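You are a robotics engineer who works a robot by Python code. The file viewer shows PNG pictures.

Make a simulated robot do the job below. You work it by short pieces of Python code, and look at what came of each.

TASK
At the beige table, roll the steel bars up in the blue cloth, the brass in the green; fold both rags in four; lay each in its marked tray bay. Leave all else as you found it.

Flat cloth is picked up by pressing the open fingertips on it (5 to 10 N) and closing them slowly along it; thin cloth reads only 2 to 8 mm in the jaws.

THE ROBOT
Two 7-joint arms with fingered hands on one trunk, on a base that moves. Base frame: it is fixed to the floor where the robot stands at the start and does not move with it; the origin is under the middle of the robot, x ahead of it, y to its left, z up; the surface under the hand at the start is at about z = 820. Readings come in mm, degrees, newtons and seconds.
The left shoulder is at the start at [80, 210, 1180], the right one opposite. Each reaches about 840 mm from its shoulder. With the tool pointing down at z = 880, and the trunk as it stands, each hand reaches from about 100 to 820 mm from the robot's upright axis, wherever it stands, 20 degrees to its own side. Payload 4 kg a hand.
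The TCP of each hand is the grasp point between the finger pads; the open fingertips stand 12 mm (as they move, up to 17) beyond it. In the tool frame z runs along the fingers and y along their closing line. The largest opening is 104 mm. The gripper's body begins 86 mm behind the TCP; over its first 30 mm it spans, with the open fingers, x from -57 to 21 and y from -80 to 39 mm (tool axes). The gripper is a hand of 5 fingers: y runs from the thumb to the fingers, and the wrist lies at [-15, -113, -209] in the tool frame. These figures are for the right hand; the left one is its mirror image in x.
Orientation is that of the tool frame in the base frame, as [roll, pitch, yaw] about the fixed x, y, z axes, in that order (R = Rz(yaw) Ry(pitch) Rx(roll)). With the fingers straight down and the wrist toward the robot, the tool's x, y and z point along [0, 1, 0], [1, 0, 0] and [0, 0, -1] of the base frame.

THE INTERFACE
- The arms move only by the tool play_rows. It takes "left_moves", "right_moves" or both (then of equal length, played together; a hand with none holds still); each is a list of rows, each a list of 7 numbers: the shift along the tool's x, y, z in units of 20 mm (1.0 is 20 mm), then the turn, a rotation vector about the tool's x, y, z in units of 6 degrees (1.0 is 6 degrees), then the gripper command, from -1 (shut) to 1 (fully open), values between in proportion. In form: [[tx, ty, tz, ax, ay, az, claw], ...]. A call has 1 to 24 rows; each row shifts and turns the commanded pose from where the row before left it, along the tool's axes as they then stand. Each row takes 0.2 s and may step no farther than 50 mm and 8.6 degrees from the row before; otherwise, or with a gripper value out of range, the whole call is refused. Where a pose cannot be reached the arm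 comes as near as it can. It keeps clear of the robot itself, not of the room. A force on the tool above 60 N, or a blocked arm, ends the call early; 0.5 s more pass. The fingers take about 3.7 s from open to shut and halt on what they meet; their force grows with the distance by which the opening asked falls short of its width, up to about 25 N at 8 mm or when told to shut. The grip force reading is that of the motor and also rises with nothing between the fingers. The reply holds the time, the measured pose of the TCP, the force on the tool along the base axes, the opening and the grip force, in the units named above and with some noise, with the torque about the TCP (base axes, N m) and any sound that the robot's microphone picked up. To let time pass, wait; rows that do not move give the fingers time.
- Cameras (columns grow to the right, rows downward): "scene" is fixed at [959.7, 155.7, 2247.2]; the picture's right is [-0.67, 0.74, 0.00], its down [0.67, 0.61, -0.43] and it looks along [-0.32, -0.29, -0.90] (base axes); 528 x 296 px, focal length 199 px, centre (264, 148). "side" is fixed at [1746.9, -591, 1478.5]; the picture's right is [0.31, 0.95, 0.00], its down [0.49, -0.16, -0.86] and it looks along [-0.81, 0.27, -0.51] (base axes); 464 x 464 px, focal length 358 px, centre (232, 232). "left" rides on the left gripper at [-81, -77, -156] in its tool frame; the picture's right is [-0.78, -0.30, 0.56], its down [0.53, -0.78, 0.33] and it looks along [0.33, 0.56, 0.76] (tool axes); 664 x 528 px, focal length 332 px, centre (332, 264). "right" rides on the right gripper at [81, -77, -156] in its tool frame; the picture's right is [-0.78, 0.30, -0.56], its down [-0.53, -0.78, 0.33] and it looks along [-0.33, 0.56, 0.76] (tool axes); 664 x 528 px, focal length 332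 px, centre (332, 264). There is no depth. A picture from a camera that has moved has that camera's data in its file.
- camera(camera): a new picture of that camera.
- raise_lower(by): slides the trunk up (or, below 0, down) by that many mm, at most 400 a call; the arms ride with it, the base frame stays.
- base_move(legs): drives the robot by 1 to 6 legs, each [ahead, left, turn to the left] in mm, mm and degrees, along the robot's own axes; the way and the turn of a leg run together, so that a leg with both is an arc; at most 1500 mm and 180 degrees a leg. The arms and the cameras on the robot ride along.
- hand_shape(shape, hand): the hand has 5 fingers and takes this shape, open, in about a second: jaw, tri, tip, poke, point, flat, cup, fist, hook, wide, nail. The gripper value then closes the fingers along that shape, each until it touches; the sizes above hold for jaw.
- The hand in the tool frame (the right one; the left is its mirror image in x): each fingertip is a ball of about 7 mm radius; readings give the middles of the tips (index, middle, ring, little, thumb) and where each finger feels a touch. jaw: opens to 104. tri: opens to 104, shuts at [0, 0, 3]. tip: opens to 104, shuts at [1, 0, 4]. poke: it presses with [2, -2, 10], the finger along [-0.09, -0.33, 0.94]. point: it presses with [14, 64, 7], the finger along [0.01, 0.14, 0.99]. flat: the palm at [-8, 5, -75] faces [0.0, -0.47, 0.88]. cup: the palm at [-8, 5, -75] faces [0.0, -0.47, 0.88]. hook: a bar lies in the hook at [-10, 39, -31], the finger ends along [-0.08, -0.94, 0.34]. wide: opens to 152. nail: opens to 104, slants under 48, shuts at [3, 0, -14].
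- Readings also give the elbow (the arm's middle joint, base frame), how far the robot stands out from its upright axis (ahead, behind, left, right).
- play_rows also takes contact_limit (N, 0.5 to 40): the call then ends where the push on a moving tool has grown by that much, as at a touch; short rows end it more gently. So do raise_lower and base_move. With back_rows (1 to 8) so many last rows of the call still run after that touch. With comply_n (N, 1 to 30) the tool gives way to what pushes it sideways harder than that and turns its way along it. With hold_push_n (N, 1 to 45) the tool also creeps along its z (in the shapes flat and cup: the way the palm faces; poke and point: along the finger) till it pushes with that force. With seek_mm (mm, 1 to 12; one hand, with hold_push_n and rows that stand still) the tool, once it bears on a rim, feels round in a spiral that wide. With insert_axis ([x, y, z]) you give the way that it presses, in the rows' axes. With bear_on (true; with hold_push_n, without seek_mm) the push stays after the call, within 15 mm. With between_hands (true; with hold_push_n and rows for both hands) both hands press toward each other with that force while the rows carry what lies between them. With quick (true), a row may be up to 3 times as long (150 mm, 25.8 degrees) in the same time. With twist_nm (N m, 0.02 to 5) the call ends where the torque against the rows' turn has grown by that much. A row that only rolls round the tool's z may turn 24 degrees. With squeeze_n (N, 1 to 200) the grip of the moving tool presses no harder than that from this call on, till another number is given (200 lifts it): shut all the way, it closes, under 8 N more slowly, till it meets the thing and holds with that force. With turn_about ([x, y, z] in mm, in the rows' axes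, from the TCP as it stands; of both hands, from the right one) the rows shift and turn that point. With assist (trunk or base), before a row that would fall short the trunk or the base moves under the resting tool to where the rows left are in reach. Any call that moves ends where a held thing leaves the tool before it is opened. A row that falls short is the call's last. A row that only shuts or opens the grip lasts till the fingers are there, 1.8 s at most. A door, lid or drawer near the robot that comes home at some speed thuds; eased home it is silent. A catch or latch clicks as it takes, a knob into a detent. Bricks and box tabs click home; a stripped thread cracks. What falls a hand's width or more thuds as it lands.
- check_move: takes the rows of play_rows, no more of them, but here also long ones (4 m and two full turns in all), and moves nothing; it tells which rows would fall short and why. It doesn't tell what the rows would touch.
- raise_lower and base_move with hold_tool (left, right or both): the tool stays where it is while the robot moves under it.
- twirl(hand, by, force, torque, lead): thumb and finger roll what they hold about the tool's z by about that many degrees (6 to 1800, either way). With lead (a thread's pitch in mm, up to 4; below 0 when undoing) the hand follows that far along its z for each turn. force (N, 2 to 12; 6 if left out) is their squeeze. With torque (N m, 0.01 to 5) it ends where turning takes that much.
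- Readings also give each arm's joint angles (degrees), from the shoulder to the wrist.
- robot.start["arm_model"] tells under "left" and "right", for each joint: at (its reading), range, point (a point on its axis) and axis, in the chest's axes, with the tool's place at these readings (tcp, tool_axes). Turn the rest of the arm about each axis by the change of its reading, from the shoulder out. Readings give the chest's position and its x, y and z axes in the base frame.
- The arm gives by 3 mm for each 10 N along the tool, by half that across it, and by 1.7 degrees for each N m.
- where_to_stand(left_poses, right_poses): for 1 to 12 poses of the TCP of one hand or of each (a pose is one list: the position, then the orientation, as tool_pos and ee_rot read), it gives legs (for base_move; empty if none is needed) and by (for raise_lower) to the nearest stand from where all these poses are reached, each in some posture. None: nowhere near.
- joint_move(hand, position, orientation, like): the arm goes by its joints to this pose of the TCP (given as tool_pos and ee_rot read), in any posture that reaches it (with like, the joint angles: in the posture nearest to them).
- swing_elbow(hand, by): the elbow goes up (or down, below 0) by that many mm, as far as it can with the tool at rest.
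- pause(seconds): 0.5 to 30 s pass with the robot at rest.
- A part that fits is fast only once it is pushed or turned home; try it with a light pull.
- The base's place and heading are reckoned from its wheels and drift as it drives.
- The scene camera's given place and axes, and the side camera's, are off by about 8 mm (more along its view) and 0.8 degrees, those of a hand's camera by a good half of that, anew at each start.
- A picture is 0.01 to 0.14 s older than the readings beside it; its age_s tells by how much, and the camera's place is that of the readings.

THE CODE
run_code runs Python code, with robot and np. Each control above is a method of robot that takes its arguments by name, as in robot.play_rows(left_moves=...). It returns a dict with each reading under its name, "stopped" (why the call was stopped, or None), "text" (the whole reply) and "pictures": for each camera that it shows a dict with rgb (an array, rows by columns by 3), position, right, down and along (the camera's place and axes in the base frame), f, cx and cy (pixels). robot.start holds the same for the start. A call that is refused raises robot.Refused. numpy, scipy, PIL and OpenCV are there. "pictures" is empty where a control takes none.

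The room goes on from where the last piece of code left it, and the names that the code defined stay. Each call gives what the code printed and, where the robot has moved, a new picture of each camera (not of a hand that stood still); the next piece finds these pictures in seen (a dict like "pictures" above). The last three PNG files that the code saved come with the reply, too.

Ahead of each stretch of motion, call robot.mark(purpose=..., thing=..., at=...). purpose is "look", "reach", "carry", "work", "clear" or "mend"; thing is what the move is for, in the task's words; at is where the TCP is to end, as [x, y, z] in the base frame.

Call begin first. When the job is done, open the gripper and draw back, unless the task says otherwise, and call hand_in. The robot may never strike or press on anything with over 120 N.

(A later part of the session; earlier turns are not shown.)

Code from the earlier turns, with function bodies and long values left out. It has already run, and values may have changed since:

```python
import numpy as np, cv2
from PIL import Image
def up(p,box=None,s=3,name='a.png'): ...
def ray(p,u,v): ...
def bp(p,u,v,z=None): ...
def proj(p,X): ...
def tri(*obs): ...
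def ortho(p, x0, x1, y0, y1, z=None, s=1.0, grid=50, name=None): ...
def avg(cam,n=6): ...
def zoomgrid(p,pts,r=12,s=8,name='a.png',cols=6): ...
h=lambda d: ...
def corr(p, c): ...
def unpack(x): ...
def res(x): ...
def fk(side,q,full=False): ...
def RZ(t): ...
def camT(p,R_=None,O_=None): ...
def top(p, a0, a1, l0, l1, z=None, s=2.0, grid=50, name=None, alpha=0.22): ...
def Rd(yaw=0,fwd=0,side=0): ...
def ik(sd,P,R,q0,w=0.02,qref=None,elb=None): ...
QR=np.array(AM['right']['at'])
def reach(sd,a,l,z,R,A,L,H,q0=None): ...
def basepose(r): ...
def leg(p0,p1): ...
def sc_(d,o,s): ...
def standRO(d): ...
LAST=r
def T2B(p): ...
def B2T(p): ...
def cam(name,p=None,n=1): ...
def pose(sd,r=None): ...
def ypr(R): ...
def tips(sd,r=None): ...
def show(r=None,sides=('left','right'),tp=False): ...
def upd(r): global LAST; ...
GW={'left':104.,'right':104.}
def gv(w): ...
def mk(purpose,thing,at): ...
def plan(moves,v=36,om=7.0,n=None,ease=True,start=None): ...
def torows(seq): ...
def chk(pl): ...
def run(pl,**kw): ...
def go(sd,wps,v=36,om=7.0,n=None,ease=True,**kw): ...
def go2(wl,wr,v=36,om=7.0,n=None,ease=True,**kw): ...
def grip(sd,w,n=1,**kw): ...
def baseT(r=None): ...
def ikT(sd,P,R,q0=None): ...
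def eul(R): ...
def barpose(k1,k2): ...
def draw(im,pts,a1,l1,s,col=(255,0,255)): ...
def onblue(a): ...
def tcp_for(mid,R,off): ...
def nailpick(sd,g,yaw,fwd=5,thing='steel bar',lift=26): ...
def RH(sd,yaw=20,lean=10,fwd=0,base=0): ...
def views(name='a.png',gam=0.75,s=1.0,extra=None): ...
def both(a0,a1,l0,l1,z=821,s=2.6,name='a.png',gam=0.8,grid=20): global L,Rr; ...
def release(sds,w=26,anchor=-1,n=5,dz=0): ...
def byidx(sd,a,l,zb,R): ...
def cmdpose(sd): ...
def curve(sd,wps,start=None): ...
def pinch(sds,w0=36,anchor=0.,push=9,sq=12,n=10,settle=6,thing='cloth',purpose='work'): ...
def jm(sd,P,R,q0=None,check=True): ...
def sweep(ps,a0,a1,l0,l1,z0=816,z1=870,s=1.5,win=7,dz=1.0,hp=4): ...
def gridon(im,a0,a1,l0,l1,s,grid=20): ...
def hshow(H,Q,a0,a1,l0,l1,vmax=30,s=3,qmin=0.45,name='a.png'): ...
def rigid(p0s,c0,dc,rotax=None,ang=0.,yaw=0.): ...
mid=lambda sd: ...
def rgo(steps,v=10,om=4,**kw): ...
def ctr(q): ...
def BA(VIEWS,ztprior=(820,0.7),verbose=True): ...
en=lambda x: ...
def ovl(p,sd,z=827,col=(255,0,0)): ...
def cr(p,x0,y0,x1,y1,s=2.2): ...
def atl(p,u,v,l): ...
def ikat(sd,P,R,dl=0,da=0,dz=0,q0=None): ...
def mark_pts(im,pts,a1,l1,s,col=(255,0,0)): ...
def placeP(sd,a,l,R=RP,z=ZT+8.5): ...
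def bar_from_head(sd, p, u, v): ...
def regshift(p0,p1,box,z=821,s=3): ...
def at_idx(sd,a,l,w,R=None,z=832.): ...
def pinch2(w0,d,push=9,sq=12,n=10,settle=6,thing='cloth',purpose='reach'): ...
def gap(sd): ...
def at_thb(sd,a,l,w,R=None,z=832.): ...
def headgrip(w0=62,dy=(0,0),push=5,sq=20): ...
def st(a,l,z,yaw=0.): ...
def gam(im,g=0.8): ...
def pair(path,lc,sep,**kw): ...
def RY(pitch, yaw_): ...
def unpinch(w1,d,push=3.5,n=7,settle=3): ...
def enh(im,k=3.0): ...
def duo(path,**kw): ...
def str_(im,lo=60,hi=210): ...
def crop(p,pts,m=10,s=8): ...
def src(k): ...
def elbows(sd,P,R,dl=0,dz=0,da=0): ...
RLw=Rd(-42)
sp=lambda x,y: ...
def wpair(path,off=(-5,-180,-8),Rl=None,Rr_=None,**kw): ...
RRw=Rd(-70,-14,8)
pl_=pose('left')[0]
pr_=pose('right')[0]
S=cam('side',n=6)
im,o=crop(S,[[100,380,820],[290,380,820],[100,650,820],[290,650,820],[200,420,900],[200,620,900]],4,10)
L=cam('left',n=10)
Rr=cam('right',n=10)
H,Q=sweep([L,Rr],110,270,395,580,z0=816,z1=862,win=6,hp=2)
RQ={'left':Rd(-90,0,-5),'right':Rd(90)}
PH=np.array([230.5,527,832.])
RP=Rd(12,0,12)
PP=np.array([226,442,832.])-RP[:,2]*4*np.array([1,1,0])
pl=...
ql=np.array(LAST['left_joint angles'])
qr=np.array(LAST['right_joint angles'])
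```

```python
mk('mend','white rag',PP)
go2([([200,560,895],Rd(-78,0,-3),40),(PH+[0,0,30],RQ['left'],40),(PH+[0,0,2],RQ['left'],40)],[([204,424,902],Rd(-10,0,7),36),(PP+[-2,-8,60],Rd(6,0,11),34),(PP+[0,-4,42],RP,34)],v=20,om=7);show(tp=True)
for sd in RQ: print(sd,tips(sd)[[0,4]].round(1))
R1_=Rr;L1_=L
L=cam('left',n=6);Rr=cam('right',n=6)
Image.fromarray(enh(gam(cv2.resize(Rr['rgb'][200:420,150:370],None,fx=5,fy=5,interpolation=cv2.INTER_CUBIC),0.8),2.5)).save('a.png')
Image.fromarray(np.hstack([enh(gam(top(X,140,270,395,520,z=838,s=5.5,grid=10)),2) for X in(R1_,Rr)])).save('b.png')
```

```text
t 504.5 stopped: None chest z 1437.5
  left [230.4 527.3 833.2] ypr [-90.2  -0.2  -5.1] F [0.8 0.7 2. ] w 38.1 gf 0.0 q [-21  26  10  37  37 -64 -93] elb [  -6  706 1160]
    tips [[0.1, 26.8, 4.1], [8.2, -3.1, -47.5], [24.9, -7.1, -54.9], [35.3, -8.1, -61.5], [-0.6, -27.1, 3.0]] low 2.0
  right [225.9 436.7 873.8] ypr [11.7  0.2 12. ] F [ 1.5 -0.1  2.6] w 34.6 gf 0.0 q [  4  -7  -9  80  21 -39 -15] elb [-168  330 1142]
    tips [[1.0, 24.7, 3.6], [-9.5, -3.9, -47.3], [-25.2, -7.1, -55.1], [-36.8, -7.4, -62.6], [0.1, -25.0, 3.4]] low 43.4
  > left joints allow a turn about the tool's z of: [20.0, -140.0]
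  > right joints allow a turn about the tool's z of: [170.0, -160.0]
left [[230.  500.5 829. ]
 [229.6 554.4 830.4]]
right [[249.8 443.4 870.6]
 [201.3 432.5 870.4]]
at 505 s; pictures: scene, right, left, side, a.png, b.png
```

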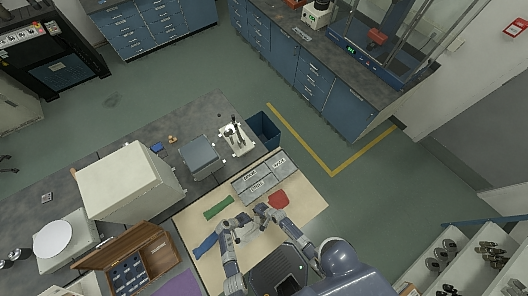

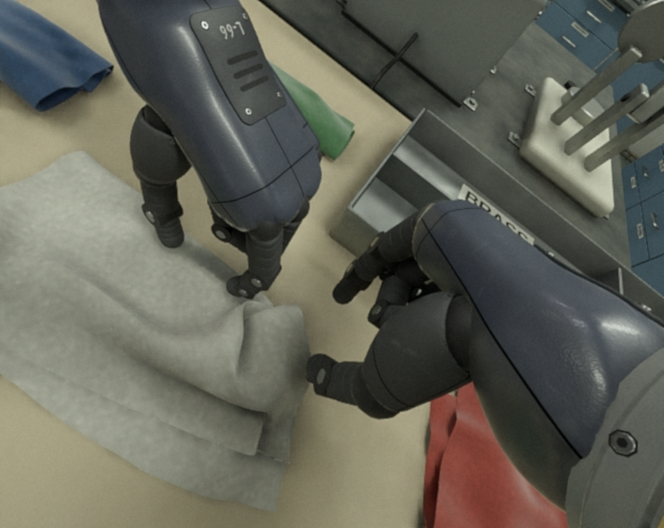

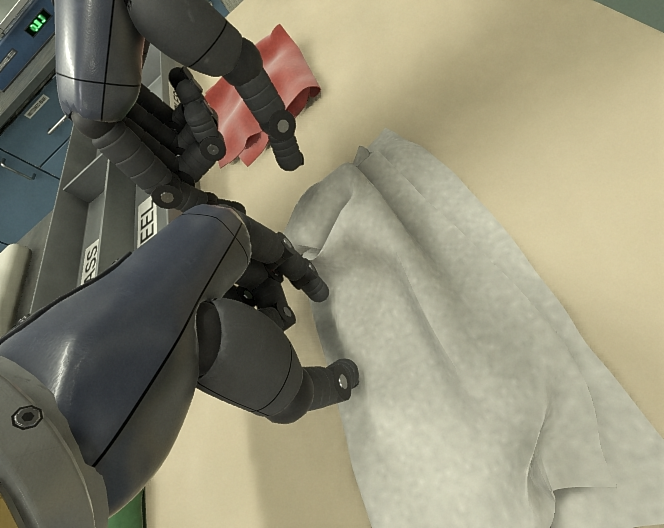

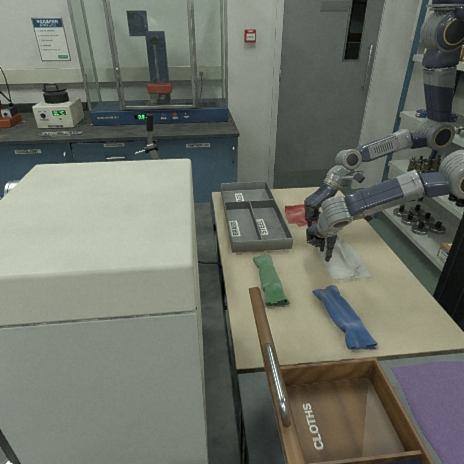

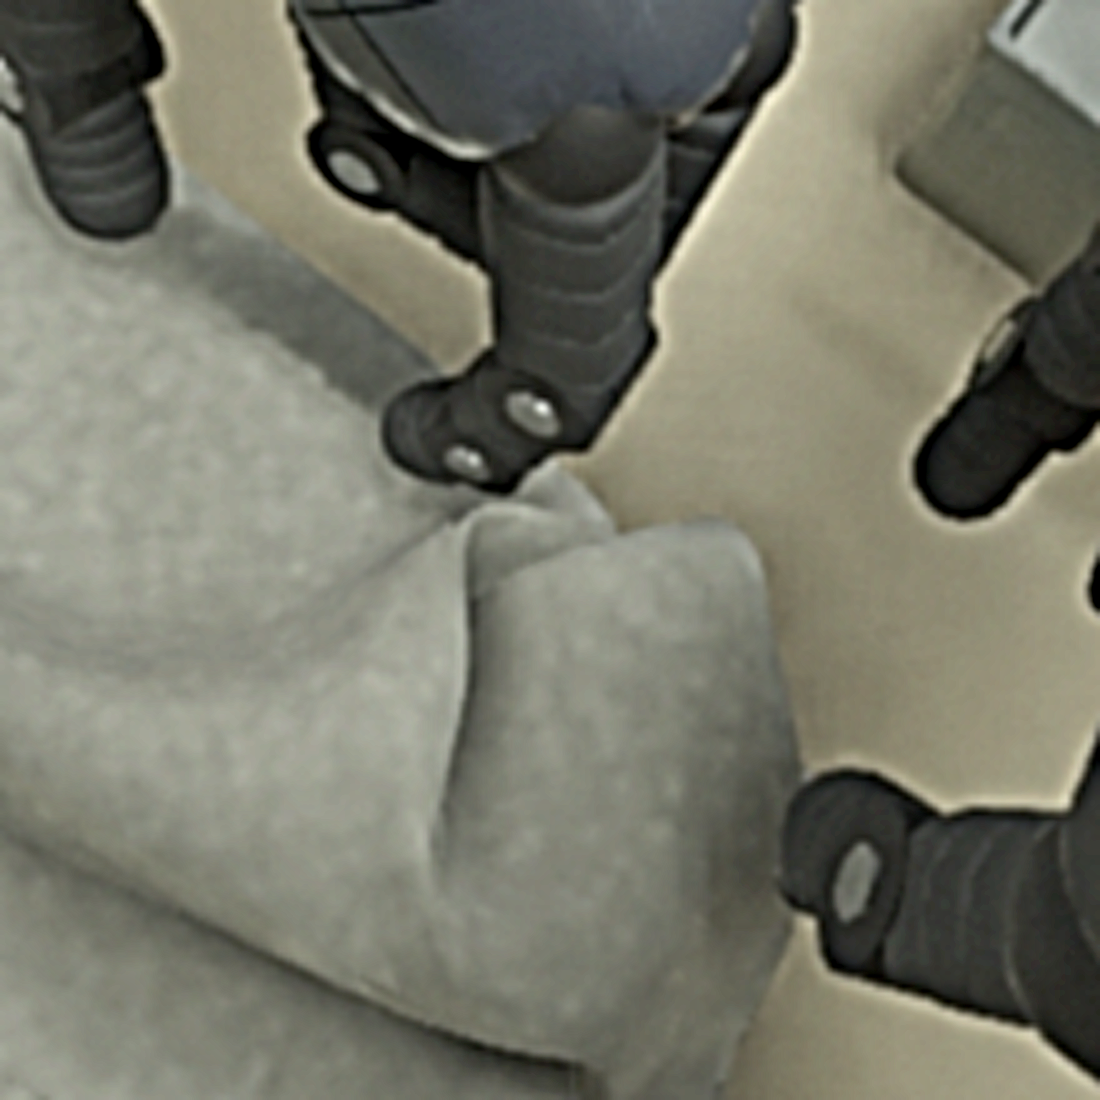

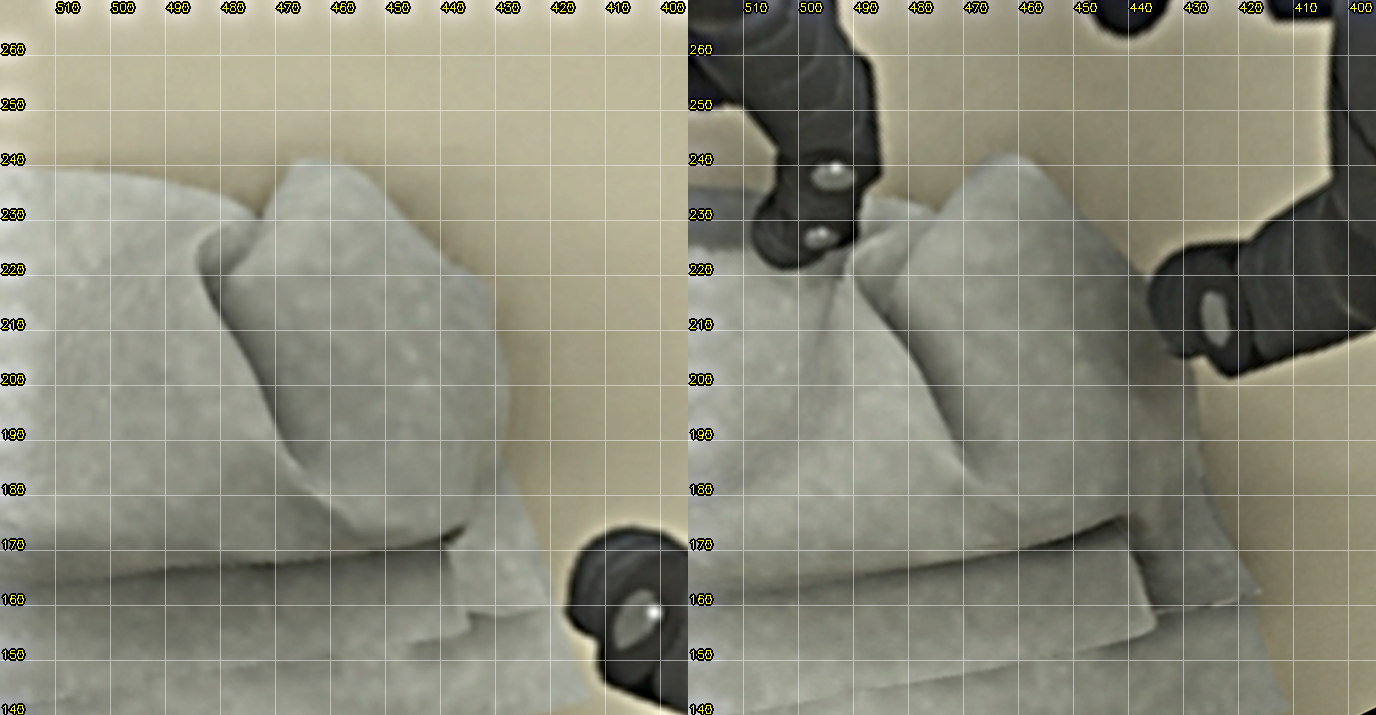

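```python
PP=np.array([225,443.5,832.])-RP[:,2]*4*np.array([1,1,0])
go('right',[(PP+[0,0,1.5],RP,34)],v=12);print(tips('right')[[0,4]].round(1),LAST['stopped'])
Rr0=cam('right')
n=9;settle=6;t=pose('right')[1].T@(-0.3*17*RP[:,1])/n/20
rw=[[0,0,0,0,0,0,gv(34)]]*settle+[[float(t[0]),float(t[1]),float(t[2]),0,0,0,gv(34*(1-k/n))] for k in range(1,n+1)]+[[0,0,0,0,0,0,-1]]*2
upd(robot.play_rows(left_moves=[[0,0,0,0,0,0,gv(40)]]*len(rw),right_moves=rw,hold_push_n=8,squeeze_n=12));GW['right']=0
show(tp=True);print(gap('right'),tips('right')[[0,4]].round(1))
L=cam('left',n=2);Rr=cam('right',n=2)
Image.fromarray(enh(gam(np.hstack([cv2.resize(X['rgb'][200:420,170:390],None,fx=3.2,fy=3.2,interpolation=cv2.INTER_CUBIC) for X in(Rr0,Rr)]),0.8),2)).save('a.png')
```

```text
[[248.9 449.2 830.4]
 [200.5 437.8 830.4]] None
t 511.7 stopped: None chest z 1437.7
  left [230.6 526.6 831.4] ypr [-90.1  -0.1  -5. ] F [-0.4 -1.3  9.1] w 28.2 gf 1.3 q [-20  27  10  36  37 -64 -94] elb [  -4  706 1161]
    tips [[-1.5, 18.4, 2.6], [8.9, -3.5, -53.5], [24.8, -5.4, -60.3], [36.8, -6.3, -66.7], [-0.7, -16.1, 1.3]] low 1.9
  right [221.1 443.  830.2] ypr [12.   0.5 12. ] F [ 1.2 -0.9  8.4] w 13.1 gf 12.1 q [  3  -5  -9  70  25 -30 -20] elb [-158  328 1141]
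    tips [[0.8, 8.5, 2.3], [-8.5, -3.1, -58.3], [-24.9, -4.5, -66.2], [-37.1, -4.6, -71.4], [0.8, -6.0, 1.5]] low 1.2
  > left_mean force: [-1.11, 0.51, 7.18]
  > right_mean force: [-0.45, -1.67, 7.54]
  > left joints allow a turn about the tool's z of: [20.0, -160.0]
  > right joints allow a turn about the tool's z of: [0.0, -110.0]
14.5 [[229.2 446.  828.2]
 [215.  442.8 828.8]]
at 512 s; pictures: scene, right, left, side, a.png
```

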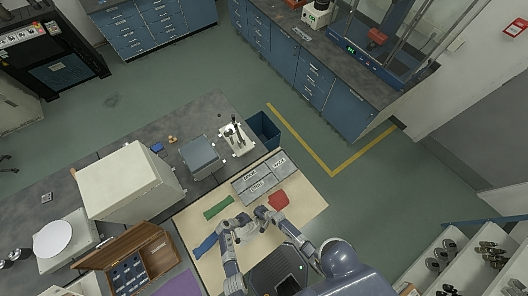

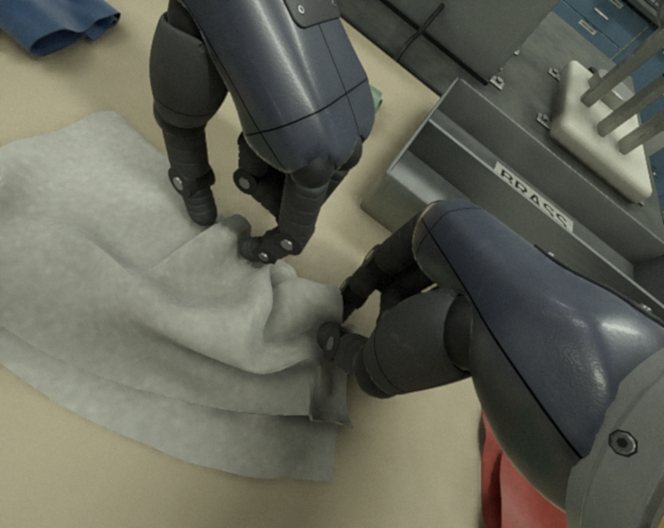

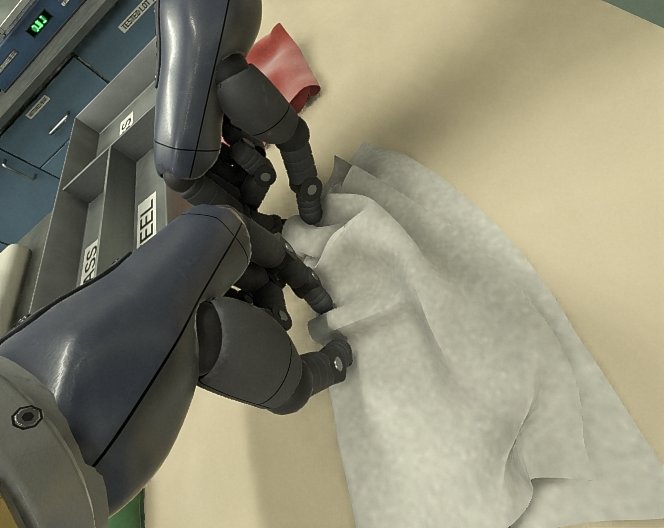

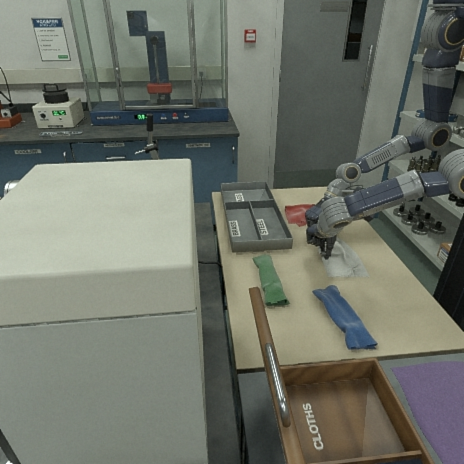

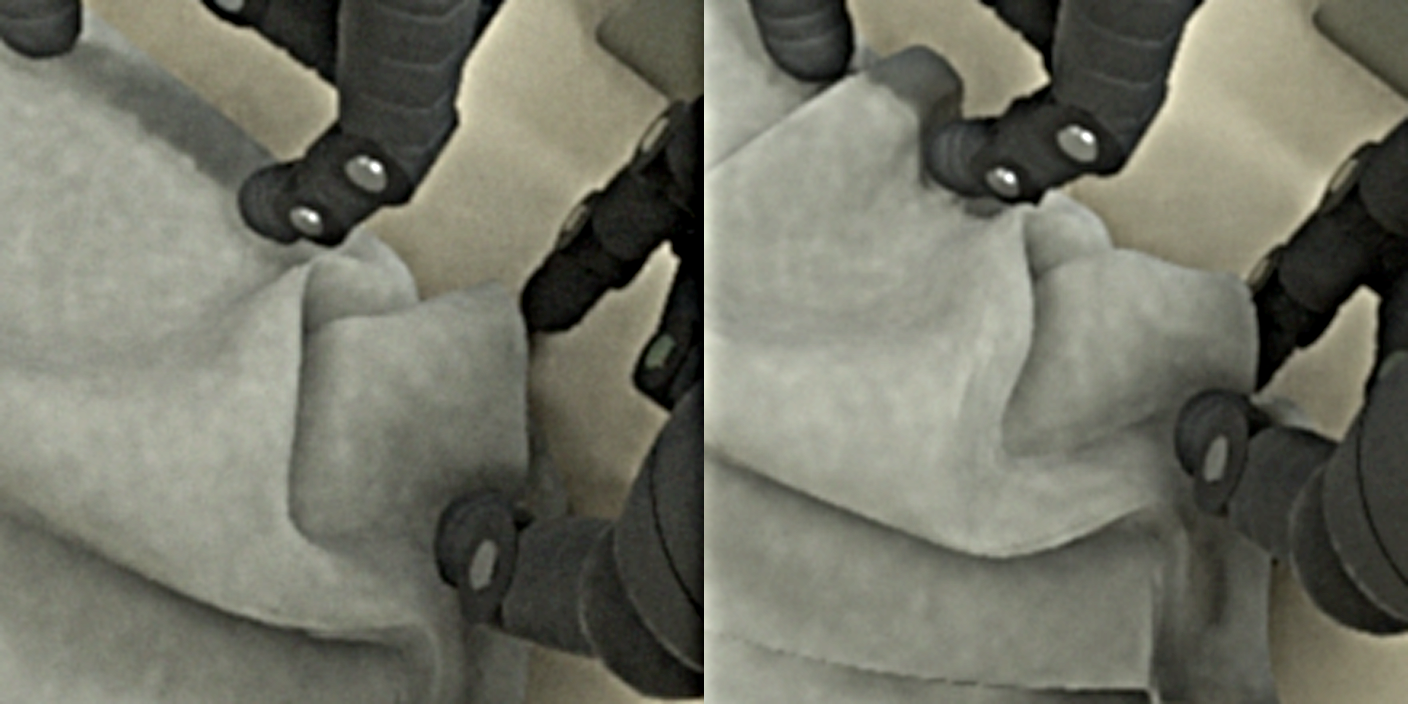

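```python
p=cmdpose('right')[0]
mk('mend','white rag',[224,408,838])
go('right',[([222,439,837],RP),([224,408,839],RP)],v=7,contact_limit=6);show(tp=True);print(gap('right'))
L=cam('left',n=3);Rr=cam('right',n=3)
Image.fromarray(enh(gam(cv2.resize(Rr['rgb'][130:500,60:430],None,fx=3,fy=3,interpolation=cv2.INTER_CUBIC),0.8),2)).save('a.png')
Image.fromarray(np.hstack([enh(gam(top(X,100,270,385,560,z=826,s=4,grid=20)),2) for X in(L,Rr)])).save('b.png')
```

```text
t 514.2 stopped: stopped in row 8 (right hand): the force on the tool changed by as much as was asked; the commanded pose now lies on the row's line, as far along as the tool got chest z 1437.5
  left [231.8 525.6 832.6] ypr [-90.    0.2  -5. ] F [-0.8 -1.3  1.7] w 27.8 gf 0.7 q [-20  27  10  36  37 -64 -94] elb [  -4  706 1161]
    tips [[0.1, 21.9, 4.4], [8.4, -5.1, -48.0], [24.9, -7.6, -57.5], [35.7, -7.9, -62.9], [0.2, -18.5, 2.9]] low 1.3
  right [221.9 414.  837.2] ypr [12.  -0.3 12.1] F [0.2 0.  0.9] w 12.8 gf 11.9 q [  5  -5  -5  72  29 -35 -27] elb [-161  332 1141]
    tips [[0.8, 8.5, 2.3], [-8.5, -3.1, -58.3], [-24.9, -4.5, -66.2], [-37.1, -4.6, -71.4], [0.8, -6.0, 1.5]] low 8.1
  > right joints allow a turn about the tool's z of: [0.0, -120.0]
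  > stopped in row 8 (right hand): the force on the tool changed by as much as was asked; the commanded pose now lies on the row's line, as far along as the tool got
14.5
at 514 s; pictures: scene, right, side, a.png, b.png
```

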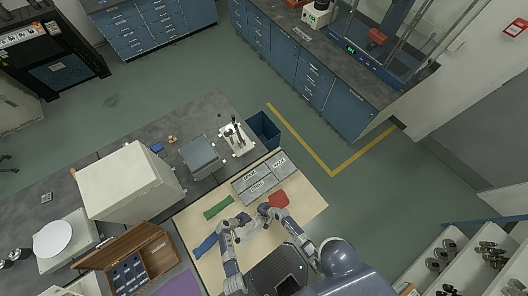

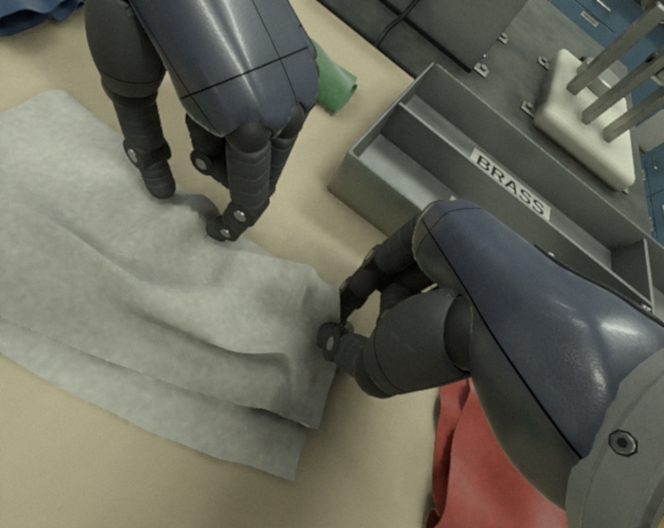

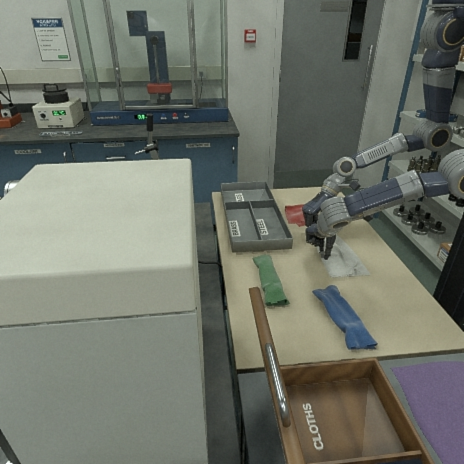

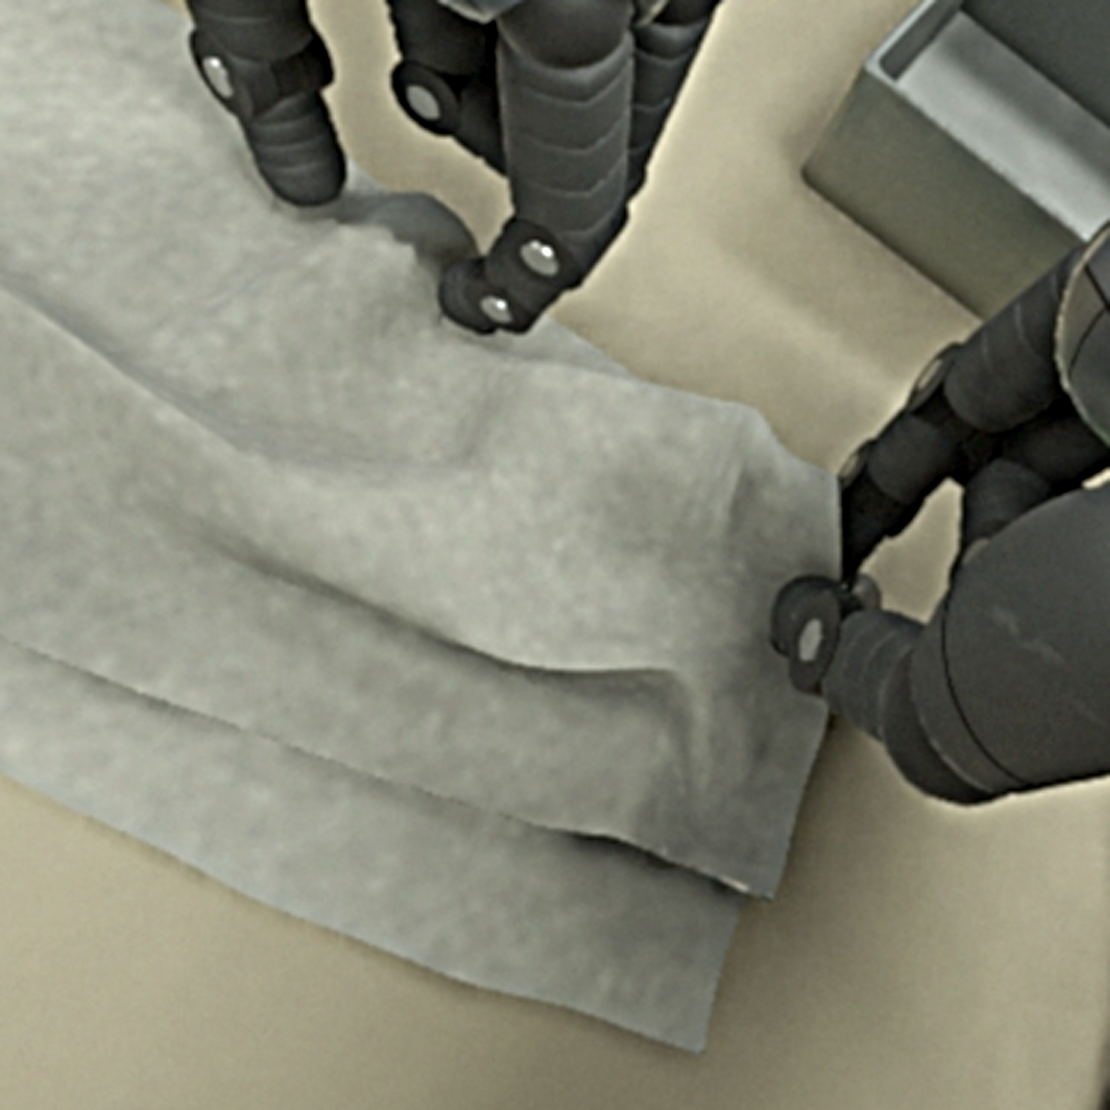

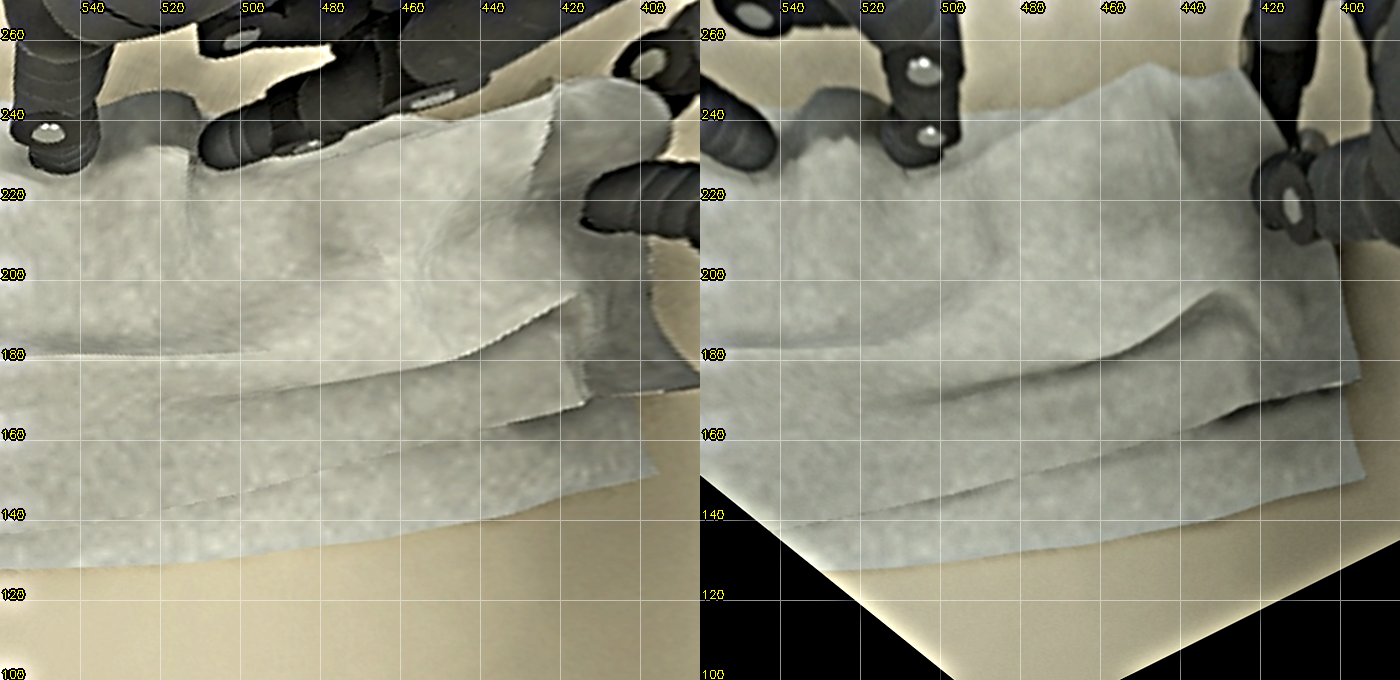

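```python
RQ['right']=Rd(90,0,-8);print(RQ['right'][:,2])
mk('clear','white rag',[200,412,870])
p,R=pose('right')
run({'right':[(p,R,0),(p+[-5,-1,0],R,14),(p+[-11,-2,0],R,30),(p+[-17,-2,1],R,30)]})
PN=np.array([153.5,526,832.])
pl=plan({'right':[(pose('right')[0]+[-4,0,24],RP,34),([172,440,888],Rd(46,0,2),40),([152,500,884],Rd(80,0,-6),40),(PN+[-3,0,30],RQ['right'],40)]},v=22,om=7.5);chk(pl)
```

```text
[ 1.39173101e-01 -8.52189463e-18 -9.90268069e-01]
check(14 rows): every row is in reach
right fingertips at the last pose, as now bent (base frame): [[1006.0, 64.0, 857.0], [981.0, 67.0, 910.0], [975.0, 53.0, 921.0], [972.0, 44.0, 928.0], [962.0, 73.0, 859.0]]
at 515 s; pictures: scene, right, side
```

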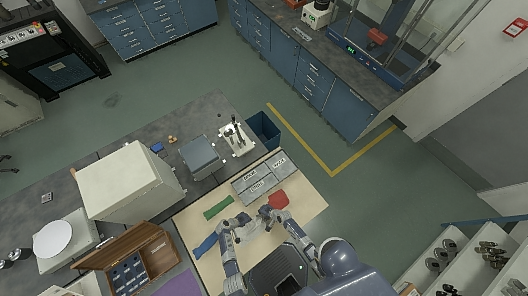

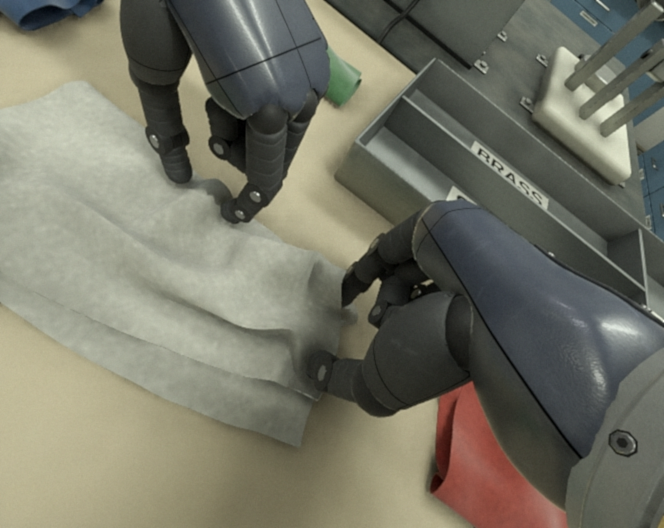

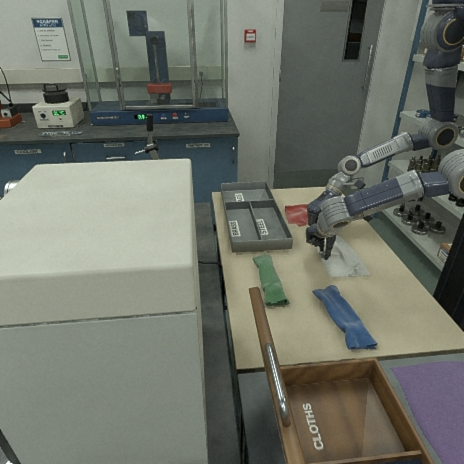

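```python
mk('reach','white rag',PN)
go('right',[(pose('right')[0]+[3,-7,26],RP,34),([176,432,890],Rd(44,0,2),40),([152,500,884],Rd(80,0,-6),40),(PN+[-3,0,30],RQ['right'],40)],v=22,om=7.5);show(tp=True)
for sd in RQ: print(sd,tips(sd)[[0,4]].round(1))
L=cam('left',n=6);Rr=cam('right',n=6)
Image.fromarray(np.vstack([enh(gam(top(X,105,275,375,665,z=824,s=3.8,grid=20)),2) for X in(L,Rr)])).save('a.png')
S=cam('side',n=6);im,o=crop(S,[[100,380,820],[290,380,820],[100,650,820],[290,650,820],[200,420,900],[200,620,900]],4,10);Image.fromarray(im).save('c.png')
```

```text
t 518.6 stopped: None chest z 1437.5
  left [231.6 526.  832.5] ypr [-90.    0.2  -5. ] F [-0.8 -0.8  2. ] w 27.5 gf 0.6 q [-20  27  10  36  37 -64 -94] elb [  -4  706 1161]
    tips [[0.3, 20.8, 4.1], [8.4, -5.1, -48.0], [24.9, -7.6, -57.5], [35.7, -7.9, -62.9], [0.2, -18.5, 2.9]] low 1.5
  right [149.7 526.2 861.7] ypr [90.1 -0.1 -7.8] F [ 1.7 -2.8  2.1] w 40.0 gf 0.0 q [-11  -2  -8  76  38 -60 -90] elb [-144  321 1139]
    tips [[1.0, 27.0, 4.2], [-9.2, -4.1, -46.8], [-24.7, -7.3, -56.4], [-36.0, -8.5, -61.8], [0.0, -27.6, 2.6]] low 30.4
  > right joints allow a turn about the tool's z of: [70.0, -100.0]
left [[231.6 505.2 828.5]
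 [231.6 544.5 829.5]]
right [[149.2 553.2 857.4]
 [150.1 498.6 859.2]]
at 519 s; pictures: scene, right, side, a.png, c.png
```

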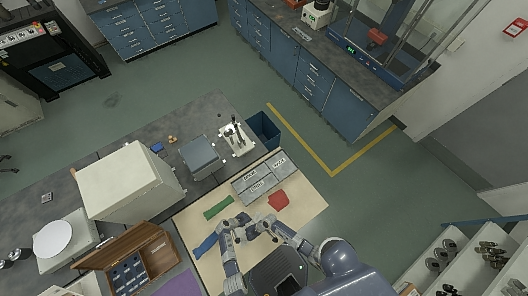

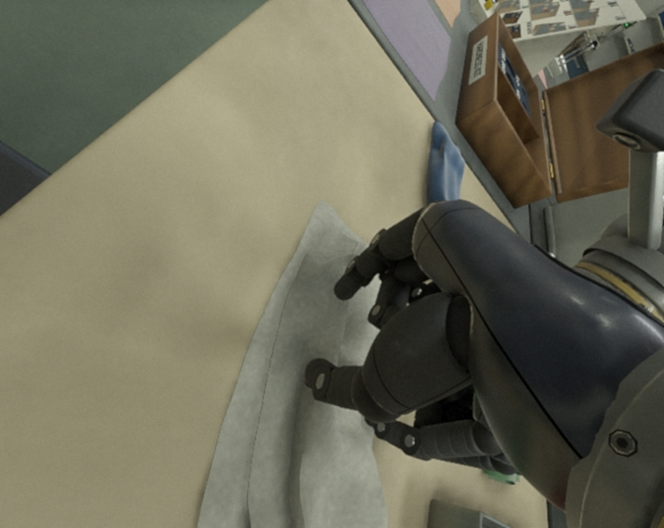

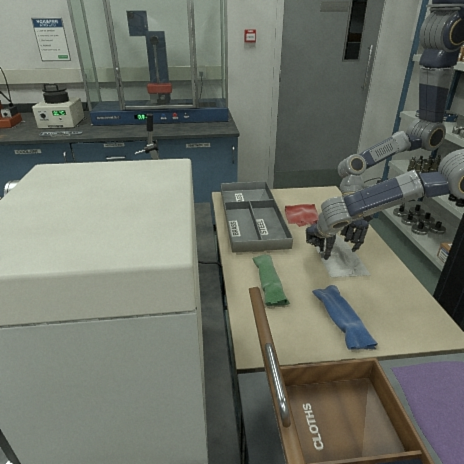

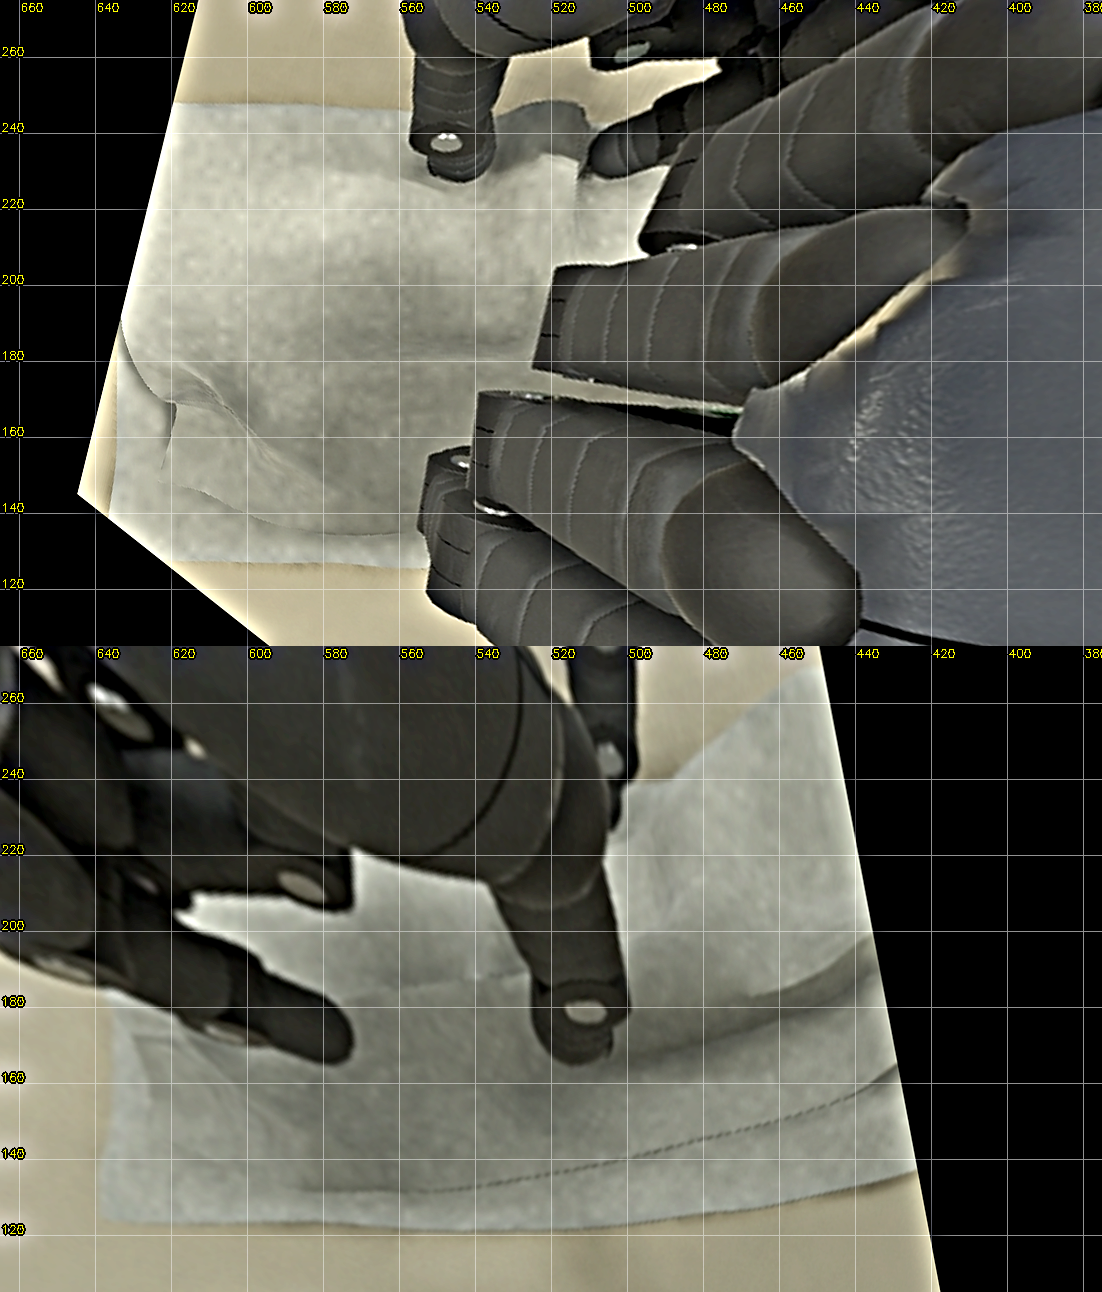

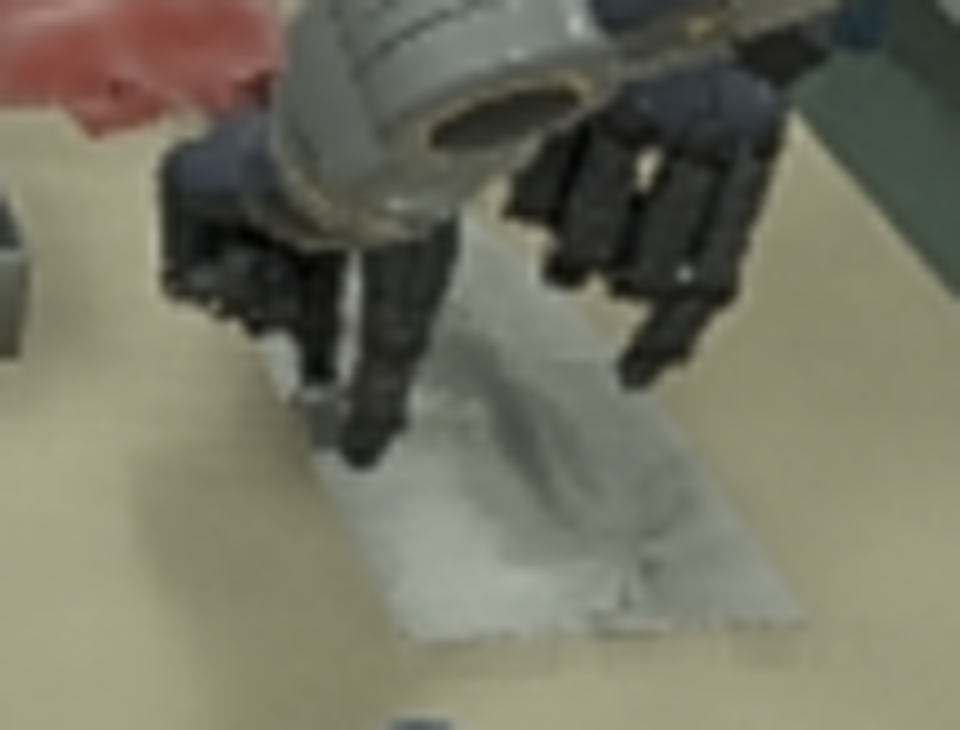

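```python
PN=np.array([150.5,522,832.])
go('right',[(PN+[0,0,2],RQ['right'],40)],v=12)
mk('work','white rag',PN+[-14,0,0])
n=6;t=pose('right')[1].T@np.array([-15,0,0.])/n/20
rw=[[0,0,0,0,0,0,gv(40)]]*5+[[float(t[0]),float(t[1]),0.0,0,0,0,gv(40)]]*n+[[0,0,0,0,0,0,gv(40)]]
upd(robot.play_rows(left_moves=[[0,0,0,0,0,0,gv(40)]]*len(rw),right_moves=rw,hold_push_n=4.5));show(tp=True)
for sd in RQ: print(sd,tips(sd)[[0,4]].round(1))
L=cam('left',n=4);Rr=cam('right',n=4)
Image.fromarray(np.vstack([enh(gam(top(X,105,275,375,665,z=824,s=3.8,grid=20)),2) for X in(L,Rr)])).save('a.png')
```

```text
t 522.8 stopped: None chest z 1437.6
  left [232.1 525.6 832.3] ypr [-90.    0.2  -5. ] F [-2.2  0.2  8.6] w 27.8 gf 0.9 q [-20  27  10  36  37 -64 -94] elb [  -3  705 1161]
    tips [[0.3, 20.8, 4.1], [8.4, -5.1, -48.0], [24.9, -7.6, -57.5], [35.7, -7.9, -62.9], [-1.1, -18.8, 3.5]] low 1.3
  right [139.1 521.9 832.6] ypr [89.9 -0.2 -8.3] F [4.9 0.2 6.3] w 41.3 gf 0.1 q [-10  -3  -8  71  40 -55 -95] elb [-148  320 1139]
    tips [[1.0, 27.0, 4.2], [-9.2, -4.1, -46.8], [-24.7, -7.3, -56.4], [-36.0, -8.5, -61.8], [0.0, -27.6, 2.6]] low 1.2
  > right_touch: [[2.8, 28.1, 12.2], -, -, -, -]
  > left joints allow a turn about the tool's z of: [20.0, -110.0]
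  > right joints allow a turn about the tool's z of: [70.0, -110.0]
left [[232.1 504.8 828.3]
 [230.8 544.4 828.8]]
right [[138.7 548.9 828.2]
 [139.4 494.3 830.1]]
at 523 s; pictures: scene, right, side, a.png
```

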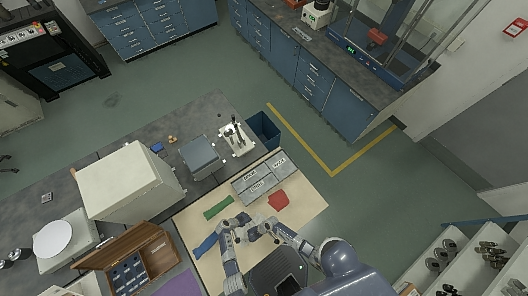

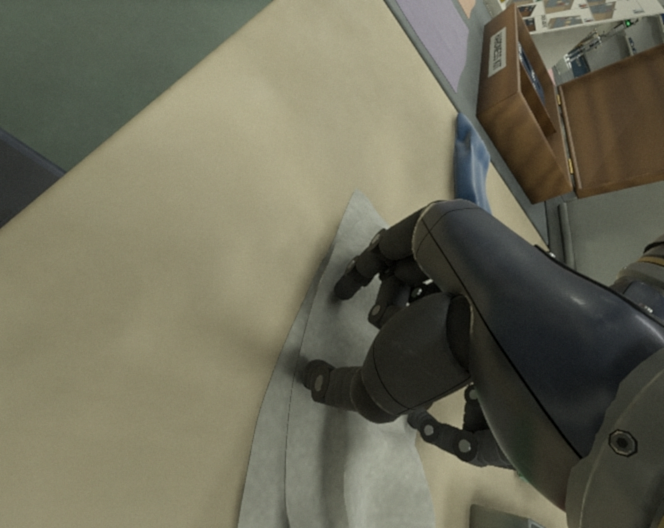

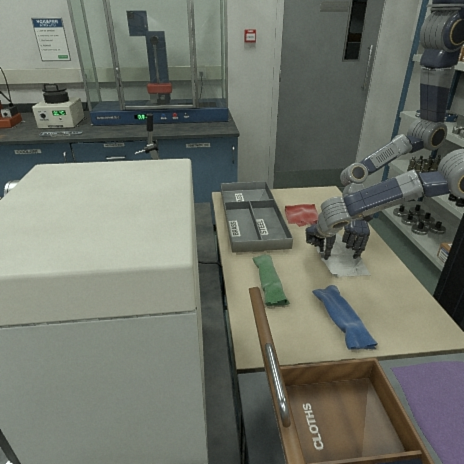

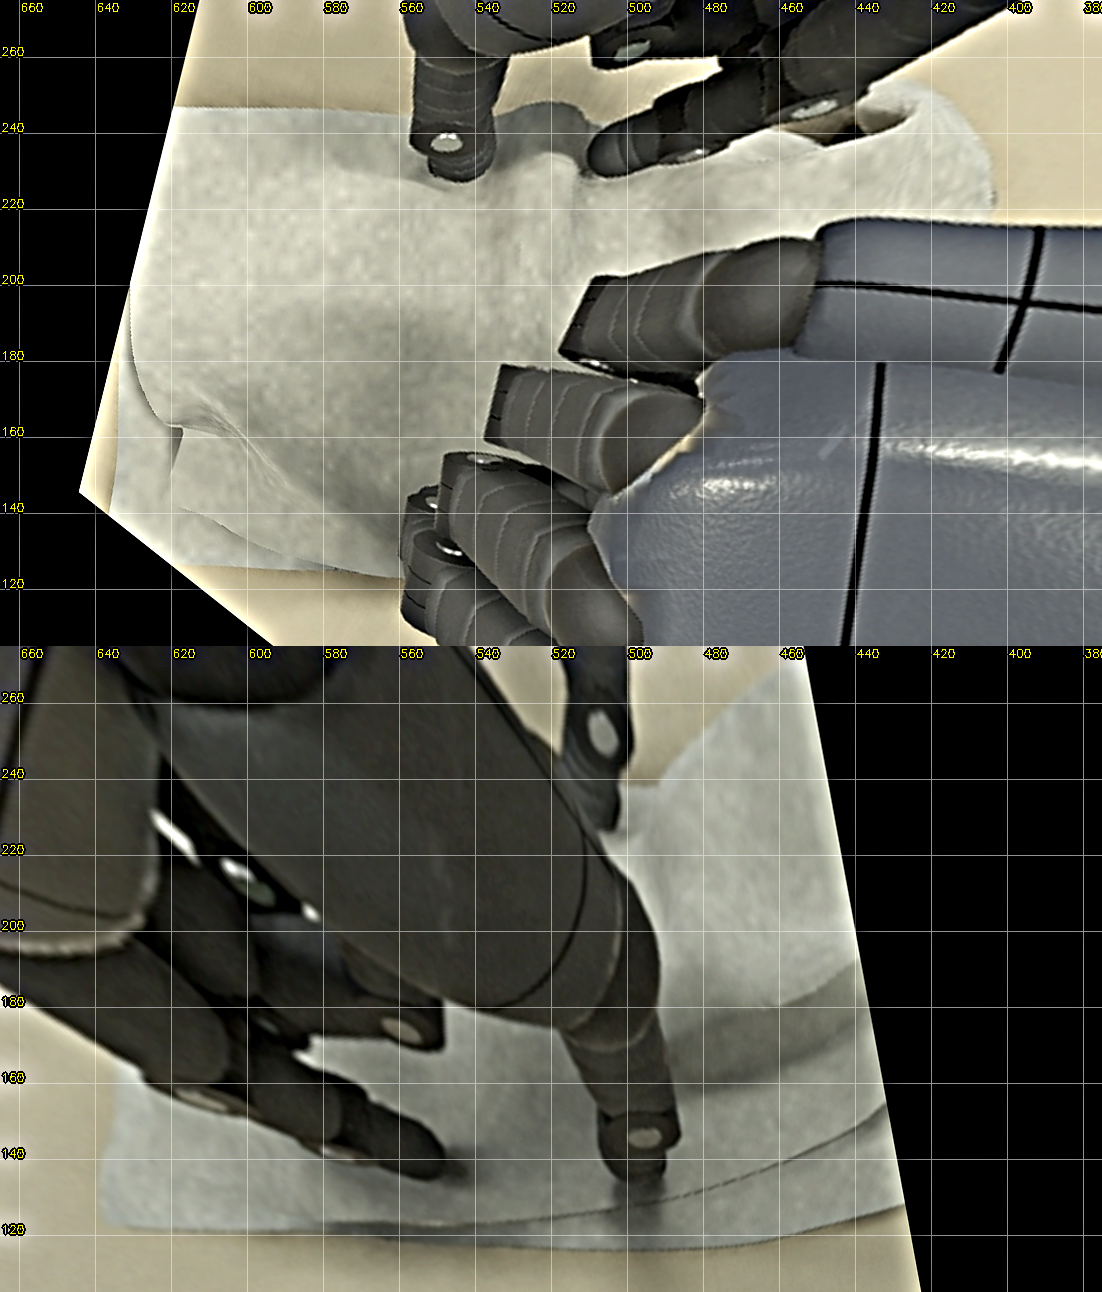

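```python
pinch2({'left':32,'right':40},{'left':np.array([0,-1.,0]),'right':np.array([0,0.,0])},push=11,n=11,settle=4,thing='white rag')
L=cam('left',n=2);Rr=cam('right',n=2)
Image.fromarray(np.vstack([enh(gam(top(X,105,275,375,665,z=824,s=3.8,grid=20)),2) for X in(L,Rr)])).save('a.png')
S=cam('side',n=6);im,o=crop(S,[[100,380,820],[290,380,820],[100,650,820],[290,650,820],[200,420,900],[200,620,900]],4,10);Image.fromarray(im).save('c.png')
```

```text
t 528.7 stopped: None chest z 1437.6
  left [231.7 524.4 831.1] ypr [-89.9   0.3  -5. ] F [-1.3  0.8 10.8] w 9.9 gf 12.1 q [-20  27  10  35  38 -63 -94] elb [  -1  704 1162]
    tips [[-0.6, 6.8, 1.6], [9.1, -2.5, -59.3], [25.3, -5.0, -66.1], [37.3, -5.1, -70.2], [-1.2, -8.1, 1.3]] low 2.6
  right [138.2 522.7 831.2] ypr [90.   0.1 -8.4] F [-0.2 -0.5 11. ] w 11.2 gf 11.5 q [-10  -3  -8  70  41 -54 -96] elb [-147  320 1139]
    tips [[1.1, 7.6, 1.5], [-8.0, -3.1, -58.3], [-24.7, -4.3, -65.4], [-37.3, -4.7, -71.0], [0.8, -7.7, 1.6]] low 2.5
  > left_mean force: [1.19, 1.15, 10.5]
  > right_mean force: [-0.52, 0.09, 11.15]
  > right_touch: [[3.5, 8.4, 11.0], -, -, -, -]
  > left joints allow a turn about the tool's z of: [20.0, -100.0]
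  > right joints allow a turn about the tool's z of: [70.0, -110.0]
left [[231.  517.6 829.6]
 [230.4 532.5 829.9]] gap 14.9
right [[137.3 530.3 829.6]
 [137.6 515.  829.5]] gap 15.3
at 529 s; pictures: scene, right, left, side, a.png, c.png
```

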